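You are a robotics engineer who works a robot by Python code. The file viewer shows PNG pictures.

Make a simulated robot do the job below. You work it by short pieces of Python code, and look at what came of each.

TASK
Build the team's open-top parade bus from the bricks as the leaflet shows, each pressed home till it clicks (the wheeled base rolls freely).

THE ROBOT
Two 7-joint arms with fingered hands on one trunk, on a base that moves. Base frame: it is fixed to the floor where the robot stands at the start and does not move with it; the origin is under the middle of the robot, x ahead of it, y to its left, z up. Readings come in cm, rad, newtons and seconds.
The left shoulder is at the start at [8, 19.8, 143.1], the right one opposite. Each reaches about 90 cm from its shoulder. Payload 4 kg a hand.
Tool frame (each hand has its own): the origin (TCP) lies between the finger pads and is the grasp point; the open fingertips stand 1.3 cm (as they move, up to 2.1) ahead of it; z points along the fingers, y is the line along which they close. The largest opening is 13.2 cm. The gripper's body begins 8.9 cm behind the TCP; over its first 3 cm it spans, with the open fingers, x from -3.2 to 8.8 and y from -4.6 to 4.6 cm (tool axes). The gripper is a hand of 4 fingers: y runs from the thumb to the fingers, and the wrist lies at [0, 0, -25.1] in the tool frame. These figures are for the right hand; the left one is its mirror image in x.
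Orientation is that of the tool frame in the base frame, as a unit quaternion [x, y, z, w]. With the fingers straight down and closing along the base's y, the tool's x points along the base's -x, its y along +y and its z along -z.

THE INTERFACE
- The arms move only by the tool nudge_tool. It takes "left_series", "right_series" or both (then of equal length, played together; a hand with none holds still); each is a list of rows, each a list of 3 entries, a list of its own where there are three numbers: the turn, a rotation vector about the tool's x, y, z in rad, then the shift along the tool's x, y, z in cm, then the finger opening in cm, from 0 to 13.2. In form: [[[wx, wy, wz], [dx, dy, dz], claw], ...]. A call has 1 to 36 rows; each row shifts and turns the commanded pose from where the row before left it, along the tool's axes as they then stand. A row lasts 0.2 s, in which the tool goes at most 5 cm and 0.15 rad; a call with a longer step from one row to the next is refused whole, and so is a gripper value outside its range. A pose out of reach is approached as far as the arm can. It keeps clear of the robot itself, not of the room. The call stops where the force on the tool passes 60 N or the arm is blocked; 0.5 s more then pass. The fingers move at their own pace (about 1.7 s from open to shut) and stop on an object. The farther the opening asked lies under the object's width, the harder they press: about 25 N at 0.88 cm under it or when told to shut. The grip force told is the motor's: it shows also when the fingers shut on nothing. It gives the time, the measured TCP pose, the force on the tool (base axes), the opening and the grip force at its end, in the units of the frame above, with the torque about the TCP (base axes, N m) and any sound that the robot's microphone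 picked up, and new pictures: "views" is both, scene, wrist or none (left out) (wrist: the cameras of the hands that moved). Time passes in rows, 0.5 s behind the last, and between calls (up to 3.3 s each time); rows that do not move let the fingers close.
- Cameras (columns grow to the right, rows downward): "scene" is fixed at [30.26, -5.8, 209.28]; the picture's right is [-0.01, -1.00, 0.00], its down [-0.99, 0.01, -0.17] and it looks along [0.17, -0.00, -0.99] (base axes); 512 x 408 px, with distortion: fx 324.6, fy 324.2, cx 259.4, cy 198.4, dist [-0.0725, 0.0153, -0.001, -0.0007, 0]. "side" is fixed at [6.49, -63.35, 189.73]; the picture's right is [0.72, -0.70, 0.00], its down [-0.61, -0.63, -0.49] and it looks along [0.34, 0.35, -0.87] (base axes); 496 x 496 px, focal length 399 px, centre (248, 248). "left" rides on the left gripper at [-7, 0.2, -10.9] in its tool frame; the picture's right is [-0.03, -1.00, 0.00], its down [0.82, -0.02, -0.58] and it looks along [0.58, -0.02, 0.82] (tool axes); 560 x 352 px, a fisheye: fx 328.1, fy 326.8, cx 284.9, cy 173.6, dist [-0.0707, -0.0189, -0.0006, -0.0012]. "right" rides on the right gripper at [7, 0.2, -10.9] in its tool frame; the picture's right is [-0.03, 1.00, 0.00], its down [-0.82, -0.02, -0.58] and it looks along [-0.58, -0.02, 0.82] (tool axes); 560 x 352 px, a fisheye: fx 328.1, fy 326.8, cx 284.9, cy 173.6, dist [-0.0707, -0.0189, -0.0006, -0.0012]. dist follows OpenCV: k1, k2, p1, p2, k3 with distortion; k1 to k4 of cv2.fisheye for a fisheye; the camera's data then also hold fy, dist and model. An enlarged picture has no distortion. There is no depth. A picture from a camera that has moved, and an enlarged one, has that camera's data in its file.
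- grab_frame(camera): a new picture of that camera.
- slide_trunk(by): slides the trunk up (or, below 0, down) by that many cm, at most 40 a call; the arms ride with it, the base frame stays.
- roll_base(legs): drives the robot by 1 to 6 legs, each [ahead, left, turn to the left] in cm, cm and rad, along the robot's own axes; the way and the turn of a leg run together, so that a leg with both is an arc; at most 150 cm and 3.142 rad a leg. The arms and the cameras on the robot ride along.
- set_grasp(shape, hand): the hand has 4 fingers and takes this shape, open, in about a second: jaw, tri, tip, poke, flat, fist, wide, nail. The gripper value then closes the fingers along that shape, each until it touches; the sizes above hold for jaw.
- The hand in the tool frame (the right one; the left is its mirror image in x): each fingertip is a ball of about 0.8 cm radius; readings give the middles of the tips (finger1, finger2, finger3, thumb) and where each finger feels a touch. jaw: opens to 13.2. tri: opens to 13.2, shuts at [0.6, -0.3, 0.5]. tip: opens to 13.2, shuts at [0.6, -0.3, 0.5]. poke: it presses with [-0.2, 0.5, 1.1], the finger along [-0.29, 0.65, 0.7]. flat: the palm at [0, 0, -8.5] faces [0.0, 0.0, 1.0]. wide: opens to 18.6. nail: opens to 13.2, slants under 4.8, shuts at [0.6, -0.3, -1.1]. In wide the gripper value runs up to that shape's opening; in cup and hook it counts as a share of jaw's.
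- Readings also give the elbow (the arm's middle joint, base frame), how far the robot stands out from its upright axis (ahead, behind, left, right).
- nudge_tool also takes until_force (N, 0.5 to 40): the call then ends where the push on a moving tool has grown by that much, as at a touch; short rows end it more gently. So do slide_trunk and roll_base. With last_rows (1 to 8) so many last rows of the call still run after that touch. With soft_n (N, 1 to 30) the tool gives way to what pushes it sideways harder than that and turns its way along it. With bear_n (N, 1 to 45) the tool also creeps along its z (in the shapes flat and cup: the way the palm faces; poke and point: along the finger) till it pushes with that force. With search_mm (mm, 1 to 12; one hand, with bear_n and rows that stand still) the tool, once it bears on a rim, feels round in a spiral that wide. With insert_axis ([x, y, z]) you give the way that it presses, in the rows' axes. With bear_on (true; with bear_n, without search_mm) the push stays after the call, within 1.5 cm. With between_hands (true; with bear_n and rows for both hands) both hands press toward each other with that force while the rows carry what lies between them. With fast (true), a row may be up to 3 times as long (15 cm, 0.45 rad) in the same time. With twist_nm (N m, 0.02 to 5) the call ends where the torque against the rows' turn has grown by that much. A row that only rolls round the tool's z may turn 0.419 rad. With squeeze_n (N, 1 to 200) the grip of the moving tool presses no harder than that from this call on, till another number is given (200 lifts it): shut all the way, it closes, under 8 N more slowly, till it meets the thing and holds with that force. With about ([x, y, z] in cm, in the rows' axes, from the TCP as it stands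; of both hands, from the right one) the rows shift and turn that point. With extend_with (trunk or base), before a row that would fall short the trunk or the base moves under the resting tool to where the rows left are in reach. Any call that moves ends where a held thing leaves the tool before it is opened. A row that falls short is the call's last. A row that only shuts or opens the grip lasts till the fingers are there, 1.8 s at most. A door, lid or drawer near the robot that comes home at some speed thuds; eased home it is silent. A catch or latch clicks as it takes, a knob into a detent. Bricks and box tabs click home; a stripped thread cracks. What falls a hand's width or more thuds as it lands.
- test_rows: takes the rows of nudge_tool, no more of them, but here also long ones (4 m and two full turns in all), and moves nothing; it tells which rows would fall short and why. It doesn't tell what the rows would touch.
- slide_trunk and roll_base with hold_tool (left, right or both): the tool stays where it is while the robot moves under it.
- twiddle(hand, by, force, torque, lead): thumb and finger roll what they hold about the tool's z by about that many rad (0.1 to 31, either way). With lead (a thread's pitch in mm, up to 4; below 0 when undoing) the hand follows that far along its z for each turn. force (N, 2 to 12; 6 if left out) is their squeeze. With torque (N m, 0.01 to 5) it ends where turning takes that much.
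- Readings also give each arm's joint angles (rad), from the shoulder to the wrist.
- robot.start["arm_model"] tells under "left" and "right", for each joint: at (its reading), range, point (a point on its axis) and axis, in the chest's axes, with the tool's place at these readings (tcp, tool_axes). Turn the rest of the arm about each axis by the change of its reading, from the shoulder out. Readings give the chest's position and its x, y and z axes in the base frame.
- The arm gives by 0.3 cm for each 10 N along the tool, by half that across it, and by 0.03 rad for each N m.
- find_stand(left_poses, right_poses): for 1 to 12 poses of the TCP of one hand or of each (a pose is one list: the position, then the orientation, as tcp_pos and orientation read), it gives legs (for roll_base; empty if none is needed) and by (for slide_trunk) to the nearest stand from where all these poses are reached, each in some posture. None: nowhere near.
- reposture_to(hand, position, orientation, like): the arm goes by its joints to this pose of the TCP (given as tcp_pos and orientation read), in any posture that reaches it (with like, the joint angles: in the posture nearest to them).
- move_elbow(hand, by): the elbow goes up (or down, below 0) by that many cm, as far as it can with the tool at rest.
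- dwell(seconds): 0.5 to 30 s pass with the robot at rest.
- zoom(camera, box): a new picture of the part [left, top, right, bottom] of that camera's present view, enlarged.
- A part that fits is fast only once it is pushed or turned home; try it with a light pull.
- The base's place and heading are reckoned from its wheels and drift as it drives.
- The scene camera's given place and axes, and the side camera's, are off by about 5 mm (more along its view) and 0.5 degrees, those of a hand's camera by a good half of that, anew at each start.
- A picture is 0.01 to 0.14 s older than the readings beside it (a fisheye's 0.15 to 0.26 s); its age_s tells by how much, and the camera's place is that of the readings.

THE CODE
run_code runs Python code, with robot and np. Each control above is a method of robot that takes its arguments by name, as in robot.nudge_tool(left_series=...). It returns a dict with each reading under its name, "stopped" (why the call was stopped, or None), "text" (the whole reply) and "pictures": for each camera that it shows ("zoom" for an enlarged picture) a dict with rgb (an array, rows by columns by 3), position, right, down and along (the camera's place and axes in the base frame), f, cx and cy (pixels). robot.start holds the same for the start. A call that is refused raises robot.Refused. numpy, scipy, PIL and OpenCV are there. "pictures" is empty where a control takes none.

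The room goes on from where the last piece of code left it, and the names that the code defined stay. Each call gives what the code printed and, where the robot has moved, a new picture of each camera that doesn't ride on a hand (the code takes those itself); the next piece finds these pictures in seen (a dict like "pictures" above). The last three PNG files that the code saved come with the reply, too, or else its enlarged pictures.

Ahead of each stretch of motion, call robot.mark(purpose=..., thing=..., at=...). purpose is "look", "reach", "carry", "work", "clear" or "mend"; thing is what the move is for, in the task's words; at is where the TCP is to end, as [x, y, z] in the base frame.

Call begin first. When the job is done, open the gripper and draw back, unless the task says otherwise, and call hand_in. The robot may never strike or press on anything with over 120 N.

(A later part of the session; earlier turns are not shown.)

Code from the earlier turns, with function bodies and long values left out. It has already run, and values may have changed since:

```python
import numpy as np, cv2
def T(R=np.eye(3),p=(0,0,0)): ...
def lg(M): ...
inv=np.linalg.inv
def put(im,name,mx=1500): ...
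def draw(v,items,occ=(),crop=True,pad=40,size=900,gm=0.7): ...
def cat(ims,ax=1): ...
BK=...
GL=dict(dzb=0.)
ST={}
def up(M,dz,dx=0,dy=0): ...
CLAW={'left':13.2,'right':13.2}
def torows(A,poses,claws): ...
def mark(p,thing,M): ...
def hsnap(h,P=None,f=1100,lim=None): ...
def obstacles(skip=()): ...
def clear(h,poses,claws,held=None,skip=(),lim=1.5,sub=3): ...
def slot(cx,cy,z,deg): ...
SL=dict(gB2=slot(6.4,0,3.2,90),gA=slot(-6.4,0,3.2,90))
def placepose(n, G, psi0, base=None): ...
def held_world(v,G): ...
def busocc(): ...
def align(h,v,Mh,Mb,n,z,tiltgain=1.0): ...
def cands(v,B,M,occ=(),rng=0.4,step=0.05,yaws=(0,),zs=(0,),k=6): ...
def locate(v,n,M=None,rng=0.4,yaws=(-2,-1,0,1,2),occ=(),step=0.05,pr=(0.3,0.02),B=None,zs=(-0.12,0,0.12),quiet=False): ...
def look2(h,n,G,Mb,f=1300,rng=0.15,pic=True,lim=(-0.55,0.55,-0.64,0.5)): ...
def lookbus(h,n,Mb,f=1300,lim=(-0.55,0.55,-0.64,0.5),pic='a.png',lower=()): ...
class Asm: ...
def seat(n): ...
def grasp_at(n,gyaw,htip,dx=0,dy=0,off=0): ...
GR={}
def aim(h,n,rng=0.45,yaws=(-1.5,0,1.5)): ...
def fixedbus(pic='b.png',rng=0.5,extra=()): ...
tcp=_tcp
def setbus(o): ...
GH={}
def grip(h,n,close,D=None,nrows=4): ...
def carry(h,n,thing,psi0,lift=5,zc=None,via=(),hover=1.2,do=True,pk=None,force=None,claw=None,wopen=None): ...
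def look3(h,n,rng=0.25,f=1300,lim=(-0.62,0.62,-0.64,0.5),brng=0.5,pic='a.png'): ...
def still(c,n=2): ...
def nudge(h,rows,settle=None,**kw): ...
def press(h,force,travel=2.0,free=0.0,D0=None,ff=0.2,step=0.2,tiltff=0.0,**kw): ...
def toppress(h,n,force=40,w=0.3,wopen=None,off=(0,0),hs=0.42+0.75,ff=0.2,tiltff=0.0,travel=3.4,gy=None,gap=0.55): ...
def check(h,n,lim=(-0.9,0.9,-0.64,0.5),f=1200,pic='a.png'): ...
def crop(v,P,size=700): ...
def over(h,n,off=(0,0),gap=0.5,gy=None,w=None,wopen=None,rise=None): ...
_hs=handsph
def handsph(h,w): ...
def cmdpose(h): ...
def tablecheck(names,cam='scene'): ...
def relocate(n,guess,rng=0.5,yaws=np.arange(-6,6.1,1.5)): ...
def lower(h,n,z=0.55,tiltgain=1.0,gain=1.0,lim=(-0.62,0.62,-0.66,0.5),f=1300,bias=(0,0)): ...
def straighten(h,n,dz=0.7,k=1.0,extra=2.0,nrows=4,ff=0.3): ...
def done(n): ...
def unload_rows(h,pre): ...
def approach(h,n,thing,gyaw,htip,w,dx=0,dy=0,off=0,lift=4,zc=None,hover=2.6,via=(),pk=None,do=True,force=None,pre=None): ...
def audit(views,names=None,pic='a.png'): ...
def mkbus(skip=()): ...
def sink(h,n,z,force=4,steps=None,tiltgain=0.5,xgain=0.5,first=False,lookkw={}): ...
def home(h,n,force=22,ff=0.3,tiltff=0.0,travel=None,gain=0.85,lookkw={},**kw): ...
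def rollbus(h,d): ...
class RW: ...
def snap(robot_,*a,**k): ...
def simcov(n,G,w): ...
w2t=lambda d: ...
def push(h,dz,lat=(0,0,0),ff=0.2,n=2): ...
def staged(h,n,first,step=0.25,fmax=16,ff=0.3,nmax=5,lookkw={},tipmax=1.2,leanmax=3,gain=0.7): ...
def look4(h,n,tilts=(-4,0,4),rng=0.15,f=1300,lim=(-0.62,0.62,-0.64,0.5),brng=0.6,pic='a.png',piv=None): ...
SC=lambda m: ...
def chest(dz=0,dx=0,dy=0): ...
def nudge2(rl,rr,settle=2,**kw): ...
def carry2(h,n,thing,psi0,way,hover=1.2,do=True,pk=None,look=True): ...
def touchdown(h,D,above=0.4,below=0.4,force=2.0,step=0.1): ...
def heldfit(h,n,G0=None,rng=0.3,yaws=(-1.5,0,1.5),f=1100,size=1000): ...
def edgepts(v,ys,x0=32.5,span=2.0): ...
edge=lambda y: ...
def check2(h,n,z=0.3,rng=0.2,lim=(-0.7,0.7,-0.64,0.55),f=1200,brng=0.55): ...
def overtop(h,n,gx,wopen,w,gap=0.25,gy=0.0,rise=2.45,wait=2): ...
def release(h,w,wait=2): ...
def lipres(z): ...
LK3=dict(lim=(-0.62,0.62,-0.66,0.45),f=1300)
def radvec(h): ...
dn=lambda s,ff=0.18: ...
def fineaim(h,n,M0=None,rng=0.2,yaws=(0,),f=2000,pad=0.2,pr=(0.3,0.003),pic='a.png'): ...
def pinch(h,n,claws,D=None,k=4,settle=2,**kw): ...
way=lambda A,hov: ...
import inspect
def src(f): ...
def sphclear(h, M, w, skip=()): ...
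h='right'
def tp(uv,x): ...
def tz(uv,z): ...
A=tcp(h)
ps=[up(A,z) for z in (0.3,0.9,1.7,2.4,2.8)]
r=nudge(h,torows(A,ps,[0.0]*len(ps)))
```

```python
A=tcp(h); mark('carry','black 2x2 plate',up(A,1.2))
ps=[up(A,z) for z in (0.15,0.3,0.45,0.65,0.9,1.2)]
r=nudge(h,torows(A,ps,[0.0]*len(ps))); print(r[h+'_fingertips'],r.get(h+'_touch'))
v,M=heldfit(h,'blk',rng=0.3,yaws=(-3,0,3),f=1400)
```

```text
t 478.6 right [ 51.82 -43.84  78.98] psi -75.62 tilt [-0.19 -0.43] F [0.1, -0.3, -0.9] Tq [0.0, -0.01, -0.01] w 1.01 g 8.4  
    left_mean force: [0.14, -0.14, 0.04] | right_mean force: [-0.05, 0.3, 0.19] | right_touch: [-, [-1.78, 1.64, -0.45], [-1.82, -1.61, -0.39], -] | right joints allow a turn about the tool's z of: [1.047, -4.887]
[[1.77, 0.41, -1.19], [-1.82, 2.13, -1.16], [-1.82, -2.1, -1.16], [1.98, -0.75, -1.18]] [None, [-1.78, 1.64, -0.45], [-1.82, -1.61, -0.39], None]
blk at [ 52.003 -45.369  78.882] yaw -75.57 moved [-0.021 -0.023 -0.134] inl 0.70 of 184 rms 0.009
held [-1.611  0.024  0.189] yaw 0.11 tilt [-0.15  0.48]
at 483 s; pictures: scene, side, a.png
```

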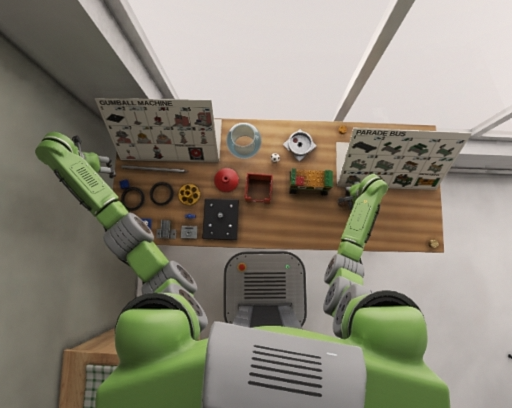

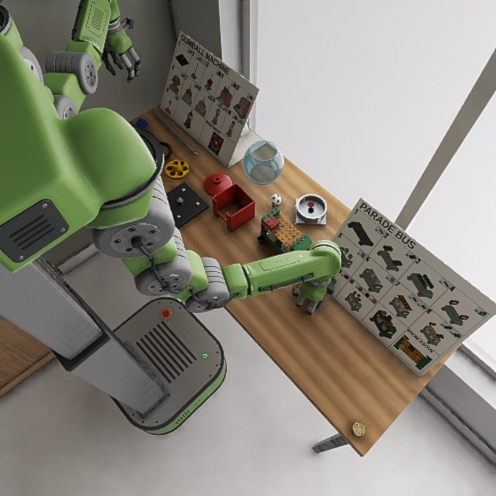

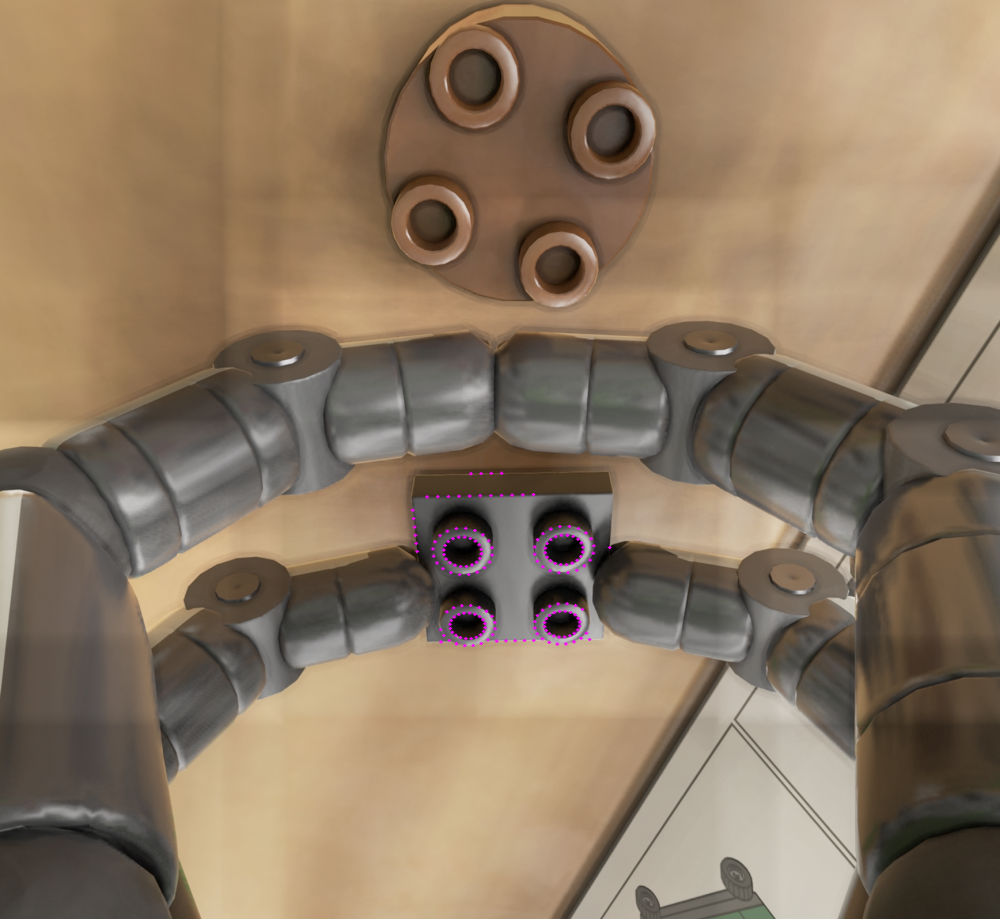

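```python
G_old=GH['blk'].copy()
v,M=heldfit(h,'blk',rng=0.3,yaws=(-3,0,3),f=1400)
print('creep',(GH['blk']-G_old)[:3,3])
GL['w']=3.0
way=lambda A,hov:[up(A,3.0),[51.6,-41.5,87.5],[54.5,-34.5,92.3],[hov[0,3]-0.5,hov[1,3]+0.2,91.6],T(p=[0,0.25,0])@hov]
carry2(h,'blk','black 2x2 plate',-93,way,hover=1.3,do=False,pk=dict(v=2.6,rspan=(0.2,0.8)))
print(SL['blk'])
```

```text
blk at [ 52.002 -45.372  78.877] yaw -75.56 moved [ 0.001 -0.004 -0.004] inl 0.70 of 184 rms 0.009
held [-1.615  0.023  0.193] yaw 0.13 tilt [-0.14  0.46]
creep [-0.004 -0.     0.004]
rows 14 psi -93 way {'bus:p46^': (-0.48, 13, 22), 'bus:p46': (-0.06, 13, 22), 'bus:slope^': (0.12, 7, 33), 'bus:w4^': (0.19, 13, 0), 'bus:w3^': (0.2, 13, 11), 'bus:slope': (0.28, 12, 68), 'bus:p44': (0.57, 13, 22), 'bus:w4': (0.61, 13, 0), 'bus:w3': (0.62, 13, 11), 'bus:p44^': (0.7, 13, 22), 'bus:w1^': (0.95, 13, 22), 'bus:w2^': (0.97, 13, 33), 'leaflet': (1.47, 0, 18)}
at seat {'bus:w3^': (-0.99, 1, 11), 'bus:p46^': (-0.99, 1, 11), 'bus:w4^': (-0.95, 1, 0), 'bus:p46': (-0.93, 1, 22), 'bus:w4': (-0.69, 1, 0), 'bus:w3': (-0.68, 1, 11), 'bus:slope': (0.54, 0, 13), 'bus:p44': (0.55, 1, 23), 'bus:w1': (0.61, 1, 22), 'bus:w2': (0.62, 1, 33), 'bus:p44^': (0.89, 1, 23), 'bus:slope^': (0.89, 0, 12), 'bus:w1^': (0.91, 1, 22), 'bus:w2^': (0.93, 1, 33)}
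[[ 51.8 -43.8  79.4 -75.6]
 [ 51.8 -43.8  80.8 -75.6]
 [ 51.8 -43.4  83.  -75.6]
 [ 51.7 -42.4  85.3 -75.8]
 [ 52.  -41.   87.3 -78. ]
 [ 52.5 -39.3  88.9 -81.3]
 [ 53.3 -37.4  90.3 -84.6]
 [ 54.2 -35.3  91.3 -87.9]
 [ 55.3 -33.2  91.9 -91.2]
 [ 56.4 -31.   92.  -93.3]
 [ 57.6 -28.8  91.6 -93.5]
 [ 58.6 -27.2  90.6 -93.5]
 [ 58.9 -27.1  89.3 -93.5]
 [ 59.  -27.1  88.8 -93.5]]
[[1.  0.  0.  3.2]
 [0.  1.  0.  0. ]
 [0.  0.  1.  9.6]
 [0.  0.  0.  1. ]]
at 491 s; pictures: scene, side, a.png
```

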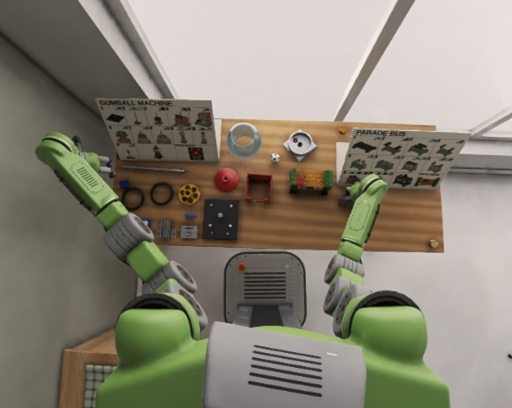

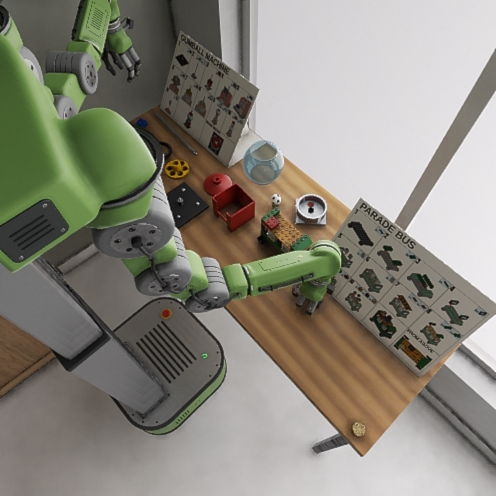

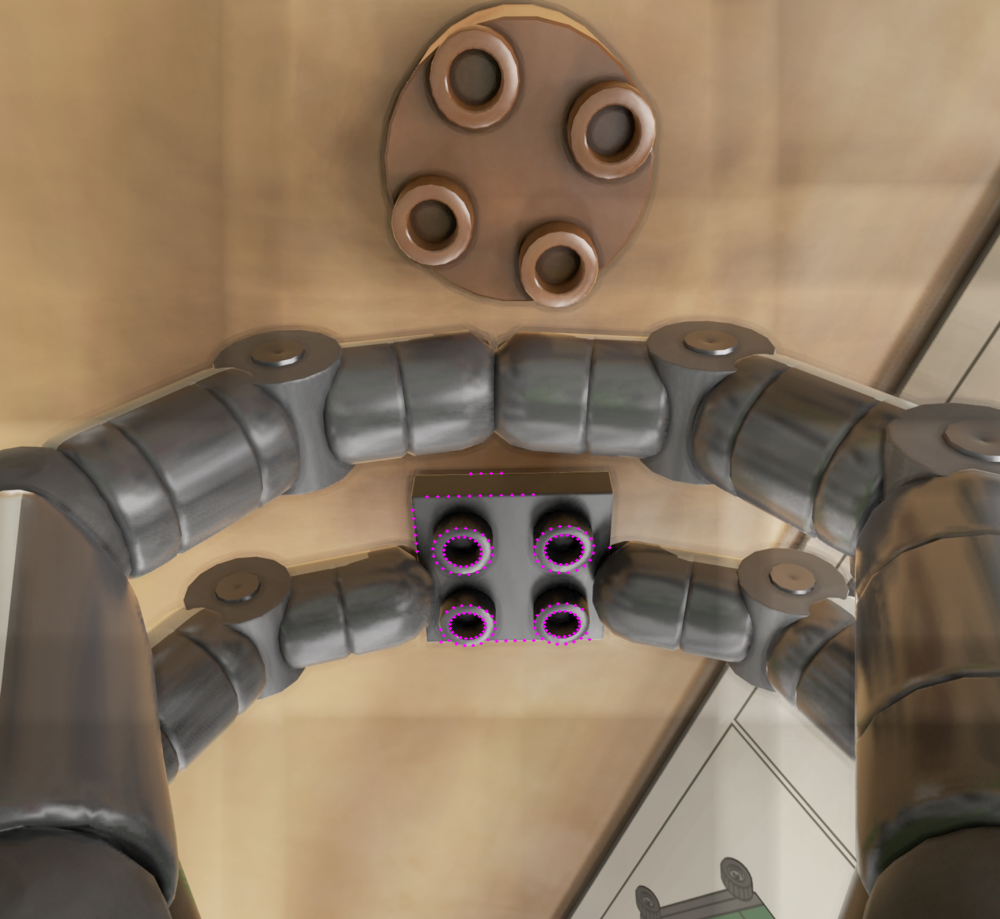

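```python
def handsph(h,w):
    S=_hs(h,w); S[[0,11,22,33],2]=0.72
    if ST[h+'_shape']=='nail' and w<4.8:
        k=0
        for x in(-1.8,1.8):
            for s in(-1,1):
                y=w/2+0.8; t=np.array([x,s*y,-1.05]);j1=t+[0,s*2.0,-0.7];j2=np.array([x,s*(5.4+0.25*y),-4.8]);b=np.array([x,s*3.2,-8.6])
                for a,c,r0,r1,n in((t,j1,.82,1.05,3),(j1,j2,1.05,1.15,4),(j2,b,1.15,1.25,4)):
                    for u in np.arange(n)/n: S[k]=[*(a+u*(c-a)),r0+u*(r1-r0)]; k+=1
    return S
way=lambda A,hov:[up(A,3.0),[51.6,-41.5,87.5],[54.5,-34.5,92.3],[hov[0,3]-0.5,hov[1,3]+0.5,91.6],T(p=[0,0.4,0])@hov]
r=carry2(h,'blk','black 2x2 plate',-93,way,hover=1.3,do=True,pk=dict(v=2.6,rspan=(0.2,0.8)))
look3(h,'blk',**LK3)
```

```text
rows 14 psi -93 way {'bus:slope': (0.44, 13, 68), 'bus:slope^': (0.74, 12, 70), 'bus:p46^': (0.88, 13, 56), 'leaflet': (1.57, 0, 14)}
at seat {'bus:p46^': (-0.03, 1, 22), 'bus:p46': (0.39, 1, 22), 'bus:slope': (0.55, 1, 12), 'bus:w4^': (0.64, 1, 0), 'bus:w3^': (0.65, 1, 11), 'bus:slope^': (0.91, 0, 12)}
t 496.0 right [ 58.85 -26.92  88.93] psi -93.65 tilt [-0.26 -0.4 ] F [-0.3, -0.1, -0.4] Tq [0.0, 0.0, -0.01] w 1.01 g 8.0  
    left_mean force: [0.15, 0.17, 0.16] | right_mean force: [0.03, 0.26, -0.24] | right_touch: [-, [-1.84, 1.58, -0.35], [-1.73, -1.59, -0.4], -] | right joints allow a turn about the tool's z of: [0.524, -5.585]
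[[1.77, 0.41, -1.19], [-1.82, 2.13, -1.16], [-1.82, -2.1, -1.16], [1.98, -0.75, -1.18]] None
blk at [ 58.839 -28.455  88.768] yaw -93.55 moved [ 0.008 -0.011 -0.01 ] inl 0.77 of 186 rms 0.008
bus at [ 59.176 -25.705  77.855] yaw -93.24 moved [0.07  0.071 0.112] inl 0.72 of 778 rms 0.009
held [-1.625  0.032  0.204] yaw -0.00 tilt [-0.29  0.02]
>>> in slot frame [-0.435 -0.147  1.313] [-0.15 -0.27 -0.31]  bus tilt [ 0.18 -0.  ]
at 500 s; pictures: scene, side, a.png
```

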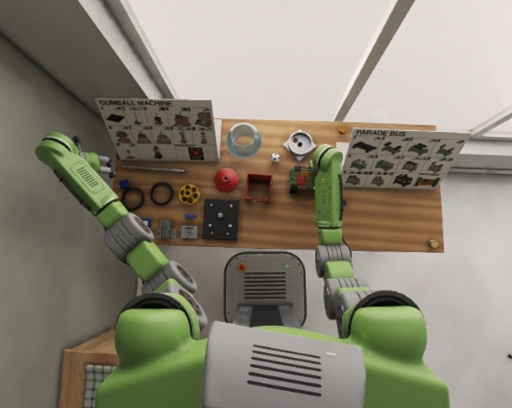

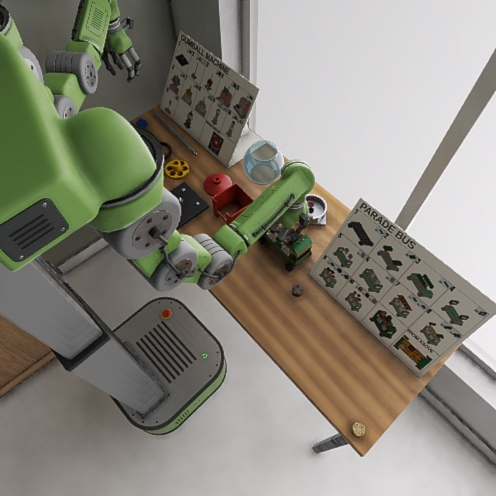

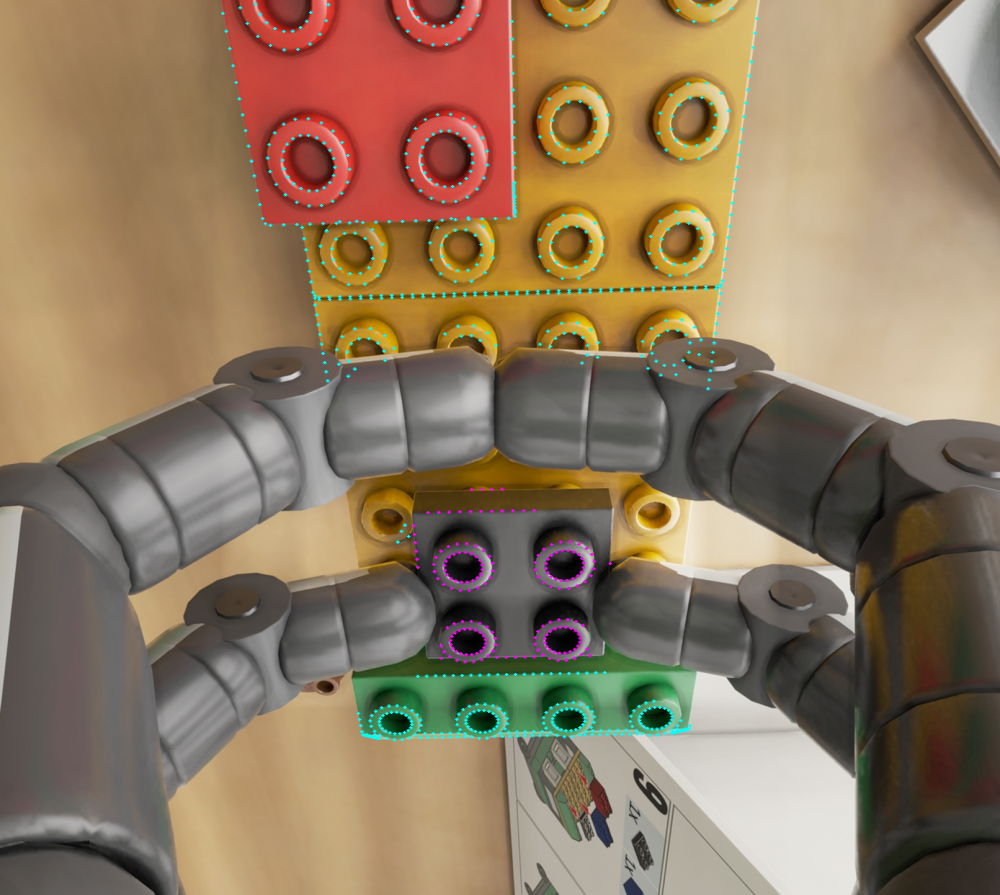

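```python
mark('carry','black 2x2 plate',up(tcp(h),-0.75))
lower(h,'blk',z=0.58,bias=(-0.06,0),**LK3)
```

```text
move [-0.372  0.138  0.728 -0.003  0.005 -0.005]
t 501.6 right [ 59.02 -27.38  88.1 ] psi -93.08 tilt [-0.17 -0.32] F [0.2, -0.1, -0.1] Tq [-0.01, 0.02, -0.01] w 1.01 g 7.9  
    left_mean force: [0.07, 0.29, 0.07] | right_mean force: [0.5, 0.47, -0.55] | right_touch: [-, [-1.87, 1.61, -0.45], [-1.84, -1.57, -0.42], -] | right joints allow a turn about the tool's z of: [0.524, -5.585]
blk at [ 58.754 -28.928  87.938] yaw -93.12 moved [0.    0.042 0.037] inl 0.76 of 184 rms 0.008
bus at [ 58.912 -25.708  77.766] yaw -93.48 moved [-0.194  0.068  0.022] inl 0.72 of 735 rms 0.009
held [-1.583  0.029  0.166] yaw 0.08 tilt [-0.28  0.52]
>>> in slot frame [0.002 0.038 0.579] [-0.11  0.09  0.36]  bus tilt [0.   0.12]
at 506 s; pictures: scene, side, a.png
```

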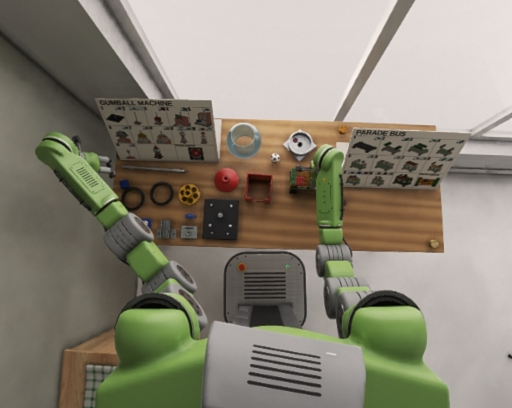

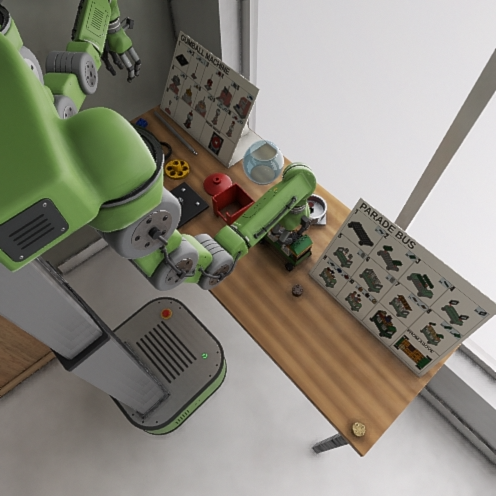

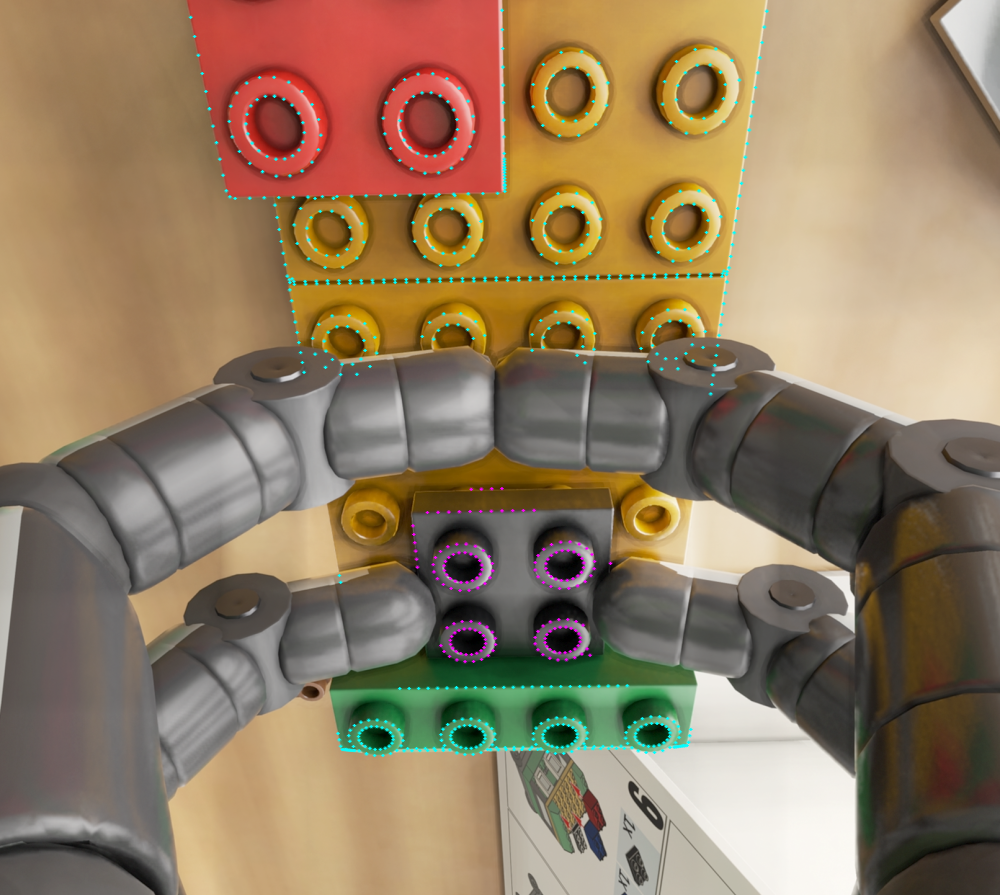

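```python
mark('work','black 2x2 plate',up(tcp(h),-0.55))
lat=-(GL['look'][2]@SL['blk'])[:3,:2]@(GL['E'][:2]+[0.02,0])*0.7
A=tcp(h); d=A[:3,:3].T@lat
rad=radvec(h) if 'h' in inspect.signature(radvec).parameters else radvec()
ps=[T(p=lat+np.array([0,0,-s])-rad*0.2*max(0,s-0.25))@A for s in (0.05,0.25,0.45,0.6)]
r=nudge(h,torows(A,ps,[0.0]*4)); print(r[h+'_fingertips'])
look3(h,'blk',rng=0.2,**LK3)
```

```text
Traceback (most recent call last):
  File "code223", line 6, in <module>
    ps=[T(p=lat+np.array([0,0,-s])-rad*0.2*max(0,s-0.25))@A for s in (0.05,0.25,0.45,0.6)]
                                   ~~~^~~~
TypeError: can't multiply sequence by non-int of type 'float'
at 506 s; pictures: none, as the robot has not moved
```

```python
def radial(h):
    A=tcp(h); sh=np.array(ST['chest position'])+[7.8,19.8 if h=='left' else -19.8,0]; rad=A[:3,3]-sh; rad[2]=0; return rad/np.linalg.norm(rad)
rad=radial(h); print(rad,lat)
ps=[T(p=lat+np.array([0,0,-s])-rad*0.2*max(0,s-0.25))@A for s in (0.05,0.25,0.45,0.6)]
r=nudge(h,torows(A,ps,[0.0]*4)); print(r[h+'_fingertips'])
look3(h,'blk',rng=0.2,**LK3)
```

```text
[1.    0.003 0.   ] [-0.025  0.017  0.   ]
t 509.1 right [ 59.01 -27.35  87.67] psi -93.24 tilt [-0.41 -0.23] F [0.8, -0.4, 7.7] Tq [-0.14, 0.04, -0.01] w 1.03 g 7.8  
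    left_mean force: [0.28, -0.41, 0.15] | right_mean force: [0.63, -0.18, 6.87] | right_touch: [-, [-1.9, 1.55, -0.56], [-1.83, -1.59, -0.6], -] | right joints allow a turn about the tool's z of: [0.524, -5.585]
[[1.77, 0.41, -1.19], [-1.82, 2.13, -1.16], [-1.82, -2.1, -1.16], [1.98, -0.75, -1.18]]
blk at [ 58.662 -28.948  87.868] yaw -93.14 moved [ 0.002 -0.009  0.129] inl 0.77 of 188 rms 0.008
bus at [ 58.925 -25.825  77.873] yaw -93.35 moved [-0.181 -0.049  0.13 ] inl 0.73 of 731 rms 0.008
held [-1.592  0.033  0.037] yaw 0.05 tilt [-0.69  0.13]
>>> in slot frame [-0.079 -0.053  0.399] [-0.28 -0.13  0.21]  bus tilt [0.15 0.07]
at 513 s; pictures: scene, side, a.png
```

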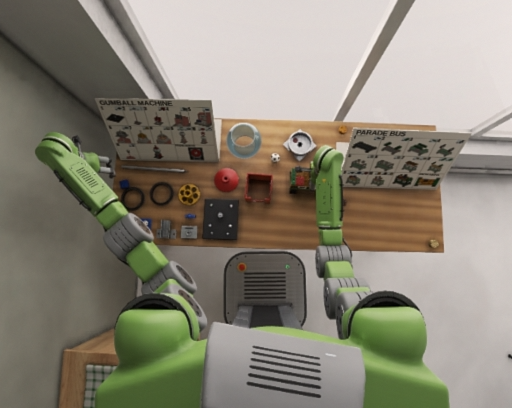

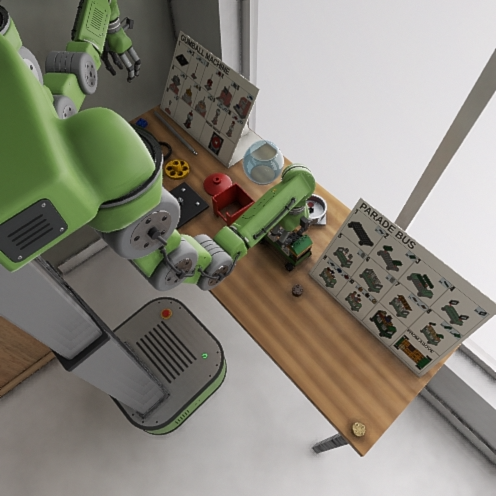

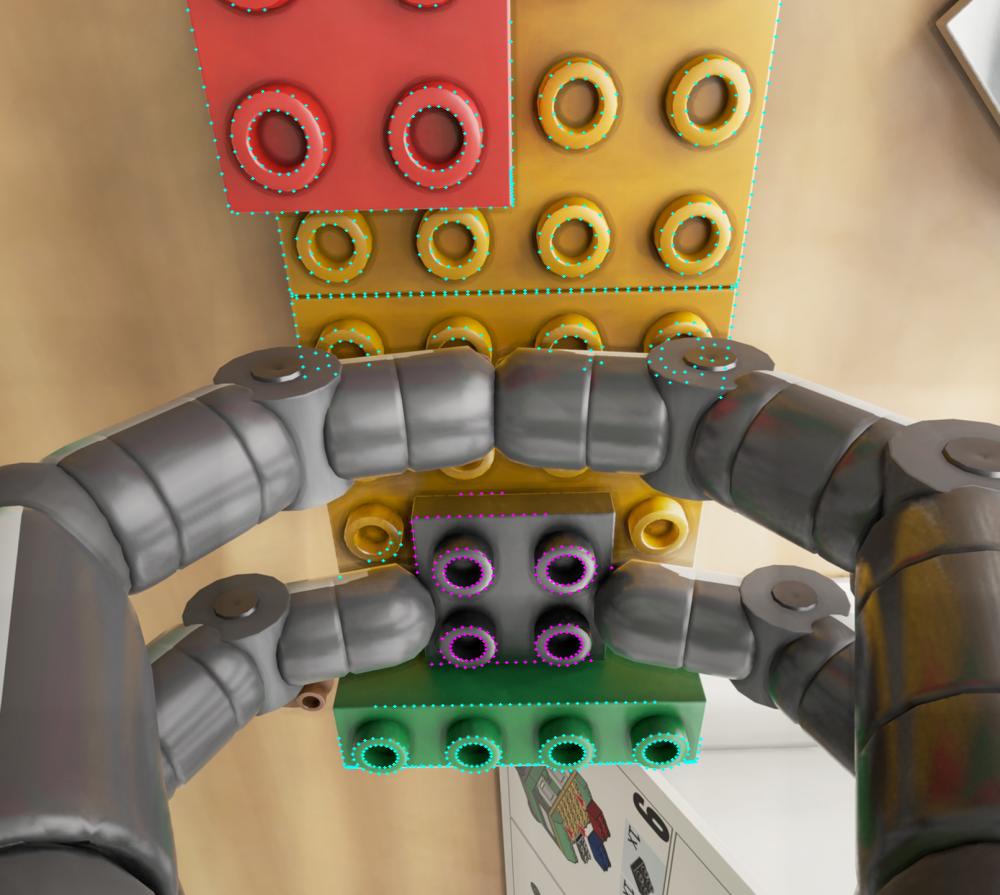

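```python
Ms=GL['look'][2]@SL['blk']; lat=-Ms[:3,:2]@(GL['E'][:2]+[0.02,-0.01])
A=tcp(h); mark('work','black 2x2 plate',A)
ps=[T(p=np.array([0,0,0.3])+rad*0.05)@A,T(p=np.array([0,0,0.4])+rad*0.07+lat)@A]
r=nudge(h,torows(A,ps,[0.0]*2)); print(r[h+'_fingertips'])
look3(h,'blk',rng=0.2,**LK3)
```

```text
t 514.5 right [ 58.97 -27.46  87.91] psi -93.24 tilt [-0.33 -0.15] F [-0.4, -0.7, 2.4] Tq [-0.04, -0.02, 0.01] w 1.03 g 8.4  
    left_mean force: [0.04, -0.2, 0.12] | right_mean force: [-0.04, -0.26, 1.1] | right_touch: [-, [-1.78, 1.68, -0.52], [-1.77, -1.54, -0.54], -] | right joints allow a turn about the tool's z of: [0.524, -5.585]
[[1.77, 0.41, -1.19], [-1.82, 2.13, -1.16], [-1.82, -2.1, -1.16], [1.98, -0.75, -1.18]]
blk at [ 58.715 -29.033  87.788] yaw -93.12 moved [-0.012 -0.012 -0.077] inl 0.77 of 186 rms 0.008
bus at [ 58.989 -25.894  77.806] yaw -93.33 moved [-0.117 -0.118  0.063] inl 0.73 of 732 rms 0.008
held [-1.605  0.021  0.114] yaw 0.03 tilt [-0.48 -0.08]
>>> in slot frame [-0.063 -0.052  0.386] [-0.27 -0.25  0.21]  bus tilt [0.23 0.07]
at 519 s; pictures: scene, side, a.png
```

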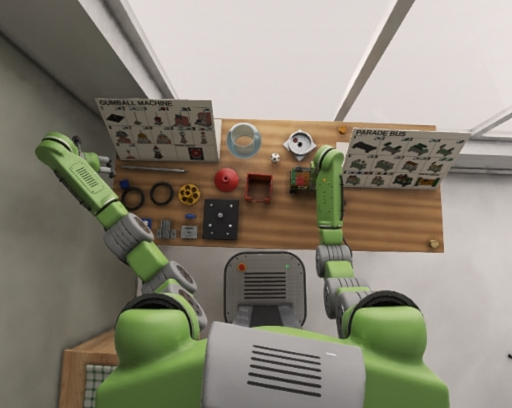

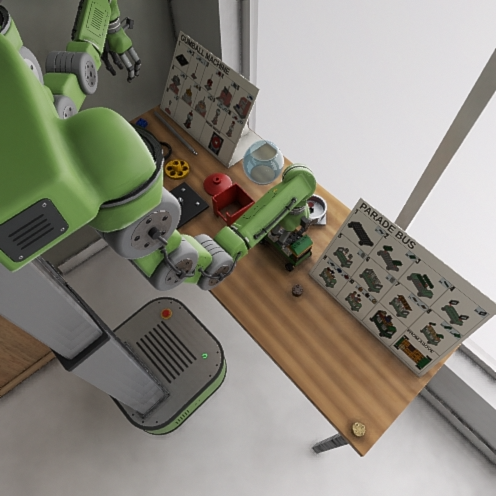

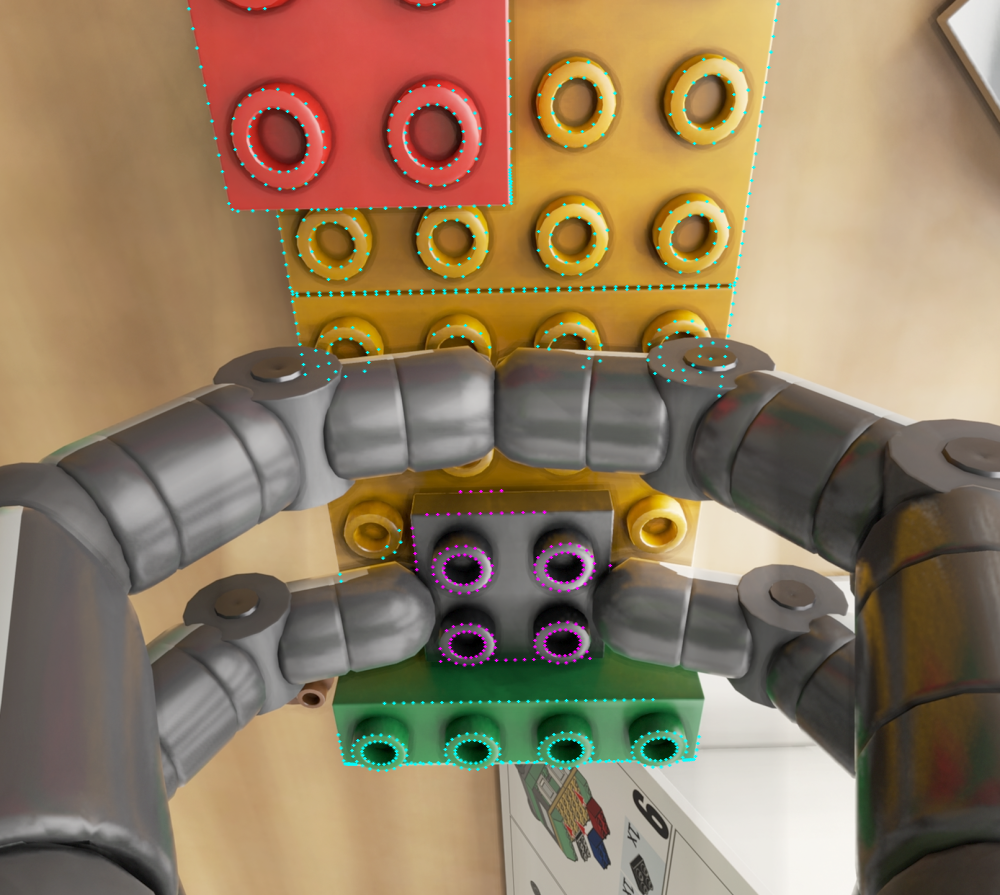

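```python
v=hsnap(h,f=2600,lim=(-0.3,0.32,-0.16,0.3))
Mh,m1=locate(v,'blk',held_world(v,GH['blk']),rng=0.1,step=0.05,yaws=(0,),pr=(0.3,0.01))
Mb,m2=locate(v,'bus',GL['look'][2],occ=[(BK['blk'],Mh)],rng=0.1,yaws=(0,),pr=(0.3,0.003))
E=lg(inv(Mb@SL['blk'])@Mh); print(E[:3],np.degrees(E[3:]))
put(cat([draw(v,[(BK['blk'],Mb@SL['blk']@T(p=[0,0,0.33])),(BK['bus'],Mb)],crop=False,size=1500)]) if False else draw(v,[(BK['blk'],Mb@SL['blk']@T(p=[0,0,0.33])),(BK['bus'],Mb)],crop=False,size=1500),'a.png')
```

```text
blk at [ 58.708 -29.047  87.78 ] yaw -93.11 moved [ 0.001 -0.012 -0.01 ] inl 0.75 of 187 rms 0.008
bus at [ 58.963 -25.872  77.817] yaw -93.29 moved [-0.026  0.022  0.011] inl 0.81 of 254 rms 0.007
[-0.063 -0.048  0.377] [-0.19  -0.547  0.175]
at 523 s; pictures: a.png
```

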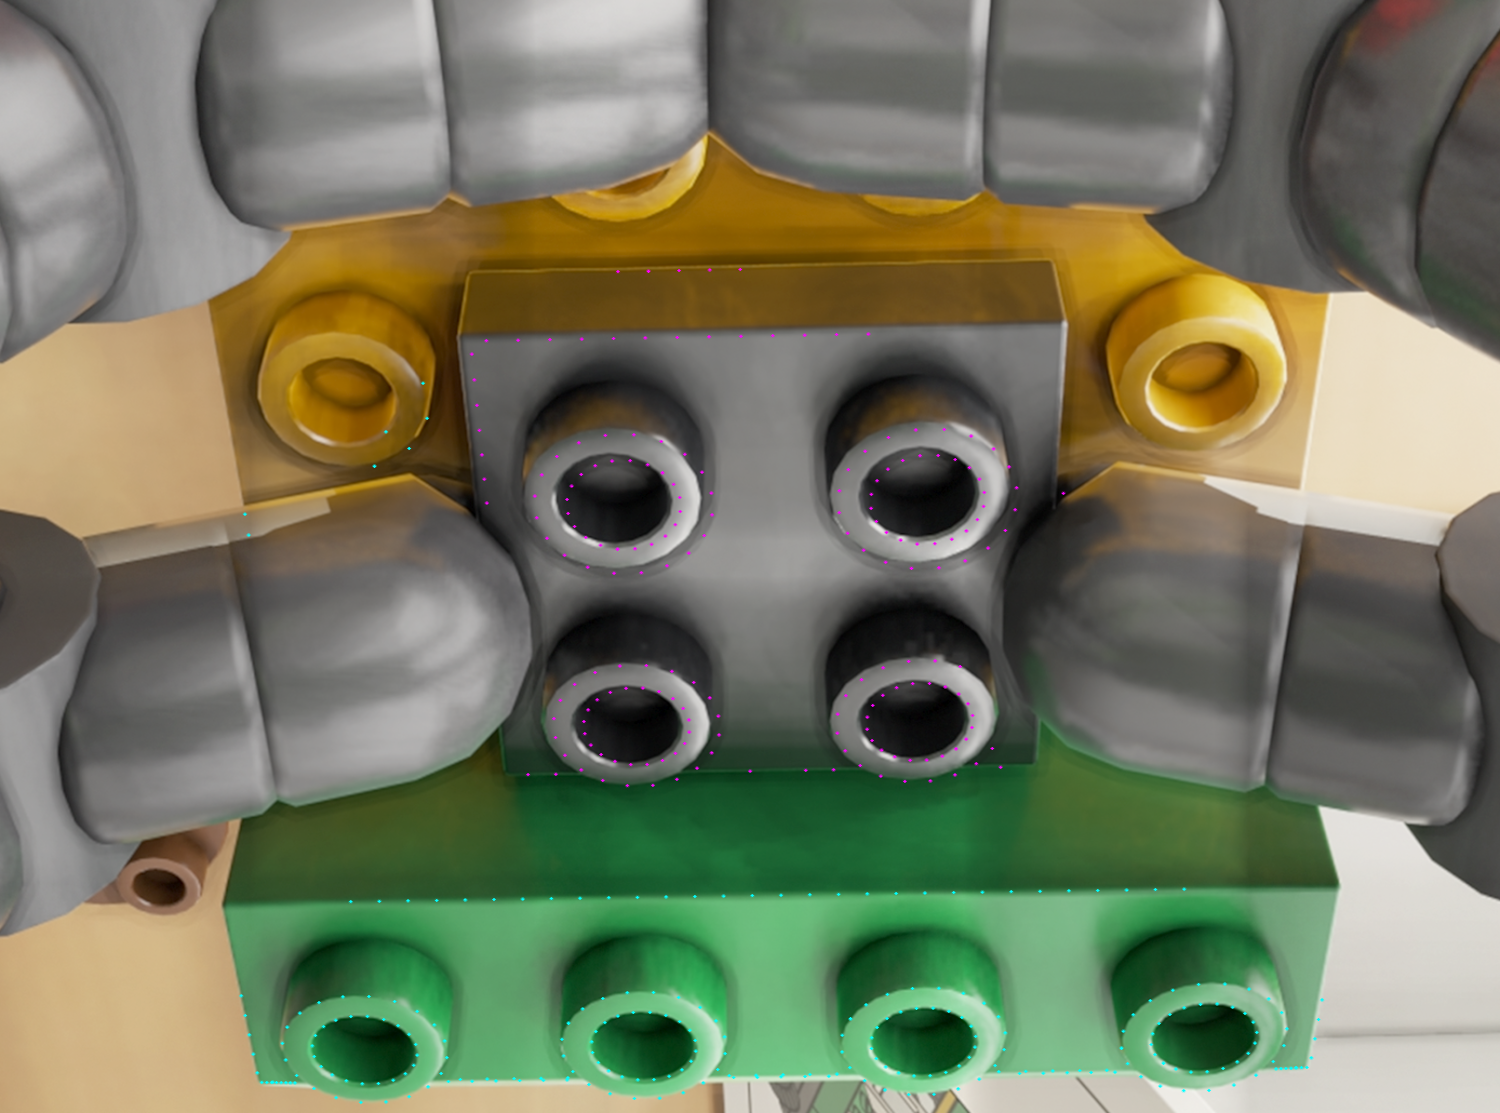

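```python
Ms=Mb@SL['blk']; lat=-Ms[:3,:2]@(E[:2]+[0.025,0.0])
A=tcp(h)
ps=[T(p=np.array([0,0,0.16]))@A,T(p=np.array([0,0,0.18])+lat)@A]
r=nudge(h,torows(A,ps,[0.0]*2)); print(r[h+'_fingertips'])
def look5(h,n,lim=(-0.3,0.32,-0.16,0.3),f=2400,pic='a.png',z=None):
    look3(h,n,rng=0.2,pic=None,**LK3)
    v=hsnap(h,f=f,lim=lim)
    Mh,m1=locate(v,n,held_world(v,GH[n]),rng=0.1,step=0.05,yaws=(0,),pr=(0.3,0.03),quiet=True)
    Mb,m2=locate(v,'bus',GL['look'][2],occ=[(BK[n],Mh)],rng=0.1,yaws=(0,),pr=(0.3,0.003),quiet=True)
    E=lg(inv(Mb@SL[n])@Mh); print('>>> sharp',E[:3],np.degrees(E[3:]).round(2)); GL['E5']=E
    put(draw(v,[(BK[n],Mh),(BK['bus'],Mb)],crop=False,size=900),pic)
look5(h,'blk')
```

```text
t 526.2 right [ 59.06 -27.39  88.11] psi -93.24 tilt [-0.25 -0.07] F [0.4, -0.3, 0.0] Tq [0.01, -0.01, 0.01] w 1.02 g 7.9  
    left_mean force: [-0.23, -0.65, -0.07] | right_mean force: [0.0, 0.17, -0.27] | right_touch: [-, [-1.86, 1.6, -0.46], [-1.77, -1.59, -0.39], -] | right joints allow a turn about the tool's z of: [0.524, -5.585]
[[1.77, 0.41, -1.19], [-1.74, 2.06, -1.19], [-1.81, -2.09, -1.09], [1.98, -0.75, -1.18]]
blk at [ 58.811 -28.987  87.821] yaw -93.13 moved [ 0.007  0.007 -0.048] inl 0.77 of 183 rms 0.008
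bus at [ 58.954 -25.838  77.742] yaw -93.42 moved [-0.152 -0.062 -0.001] inl 0.72 of 733 rms 0.009
held [-1.598  0.028  0.162] yaw 0.06 tilt [ 0.26 -0.02]
>>> in slot frame [-0.069  0.056  0.485] [ 0.56 -0.05  0.29]  bus tilt [0.06 0.12]
>>> sharp [-0.045  0.059  0.452] [ 0.62 -0.67  0.28]
at 535 s; pictures: scene, side, a.png
```

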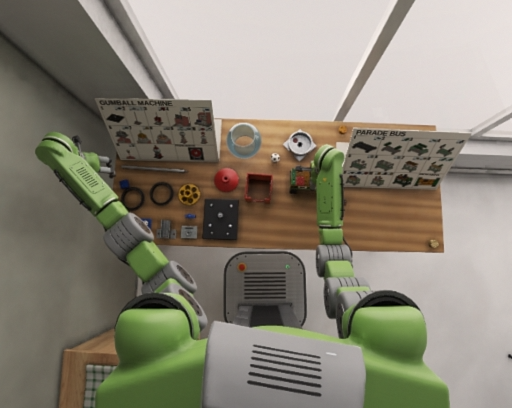

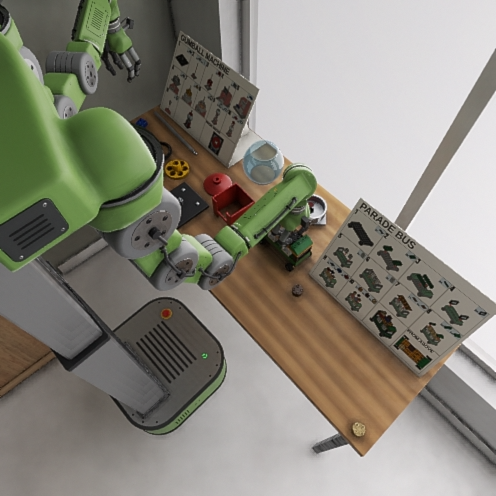

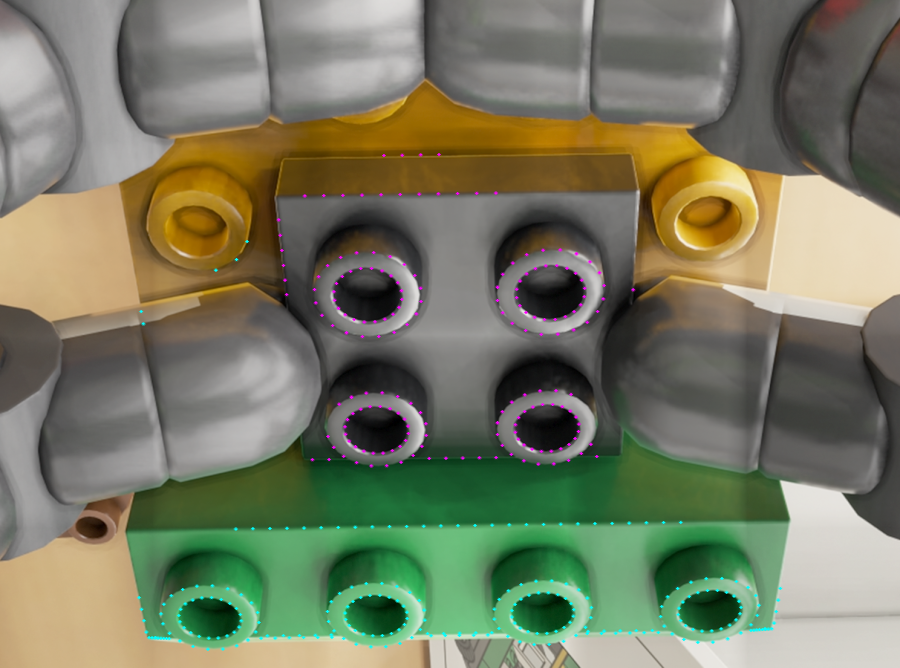

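```python
Ms=GL['look'][2]@SL['blk']; lat=Ms[:3,:2]@np.array([0.05,-0.045])
A=tcp(h)
ps=[T(p=lat)@A,T(p=lat+[0,0,-0.05])@A,T(p=lat+[0,0,-0.2])@A,T(p=lat+[0,0,-0.35])@A]
r=nudge(h,torows(A,ps,[0.0]*4)); print(r[h+'_fingertips'])
look5(h,'blk')
```

```text
t 538.2 right [ 58.97 -27.34  87.9 ] psi -93.32 tilt [-0.33 -0.15] F [-1.8, 0.5, 3.8] Tq [-0.08, 0.01, -0.01] w 1.03 g 7.7  
    left_mean force: [0.27, -0.2, -0.28] | right_mean force: [-1.0, -0.15, 4.19] | right_touch: [-, [-1.74, 1.65, -0.5], [-1.82, -1.6, -0.5], -] | right joints allow a turn about the tool's z of: [0.524, -5.585]
[[1.77, 0.41, -1.19], [-1.79, 2.07, -1.18], [-1.79, -2.09, -1.15], [1.98, -0.75, -1.18]]
blk at [ 58.741 -28.841  87.717] yaw -93.38 moved [-0.018  0.015  0.014] inl 0.76 of 183 rms 0.008
bus at [ 58.949 -25.64   77.815] yaw -93.41 moved [-0.157  0.136  0.071] inl 0.73 of 728 rms 0.008
held [-1.583  0.009  0.148] yaw -0.11 tilt [-0.08  0.84]
>>> in slot frame [ 0.005 -0.005  0.303] [0.17 0.71 0.03]  bus tilt [0.07 0.01]
>>> sharp [ 0.013 -0.003  0.288] [ 0.19  0.34 -0.03]
at 547 s; pictures: scene, side, a.png
```

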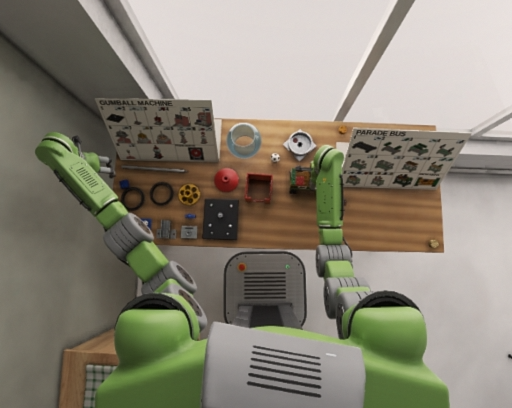

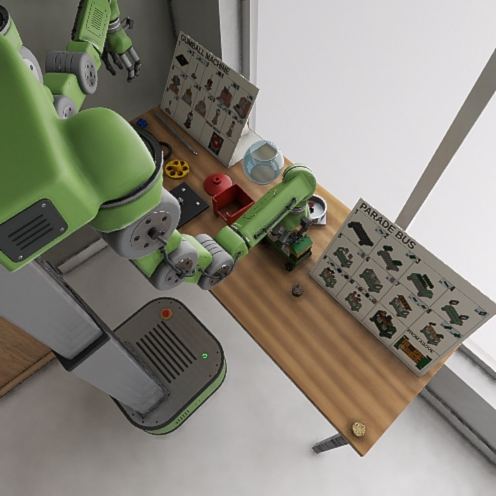

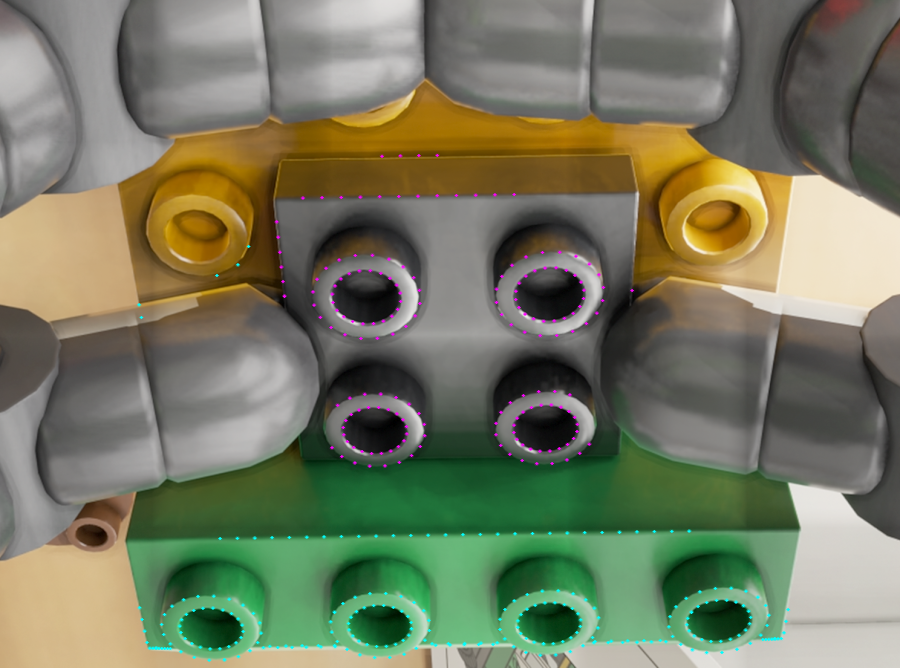

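```python
r,ck,F=push(h,0.5,lat=-rad*0.03,ff=0.15,n=3); print(ck,F,r[h+'_fingertips'])
look5(h,'blk')
```

```text
t 550.0 right [ 59.09 -27.42  87.74] psi -93.24 tilt [-0.5  -0.31] F [-2.3, -0.2, 10.1] Tq [-0.15, 0.01, -0.01] w 1.07 g 8.1  
    left_mean force: [-0.15, 0.12, -0.08] | right_mean force: [-1.17, 0.13, 8.43] | right_touch: [-, [-1.81, 1.58, -0.63], [-1.87, -1.58, -0.59], -] | right joints allow a turn about the tool's z of: [0.524, -5.585]
False 8.43 [[1.77, 0.41, -1.19], [-1.78, 2.0, -1.13], [-1.79, -2.09, -1.15], [1.98, -0.75, -1.18]]
blk at [ 58.968 -29.011  87.73 ] yaw -93.25 moved [-0.022  0.011  0.134] inl 0.76 of 186 rms 0.008
bus at [ 59.18  -25.822  77.862] yaw -93.29 moved [ 0.074 -0.046  0.119] inl 0.74 of 722 rms 0.008
held [-1.575 -0.012  0.014] yaw -0.14 tilt [-0.05  1.32]
>>> in slot frame [ 0.    -0.004  0.267] [0.42 1.1  0.03]  bus tilt [ 0.14 -0.02]
>>> sharp [ 0.001 -0.001  0.241] [0.25 1.56 0.15]
at 559 s; pictures: scene, side, a.png
```

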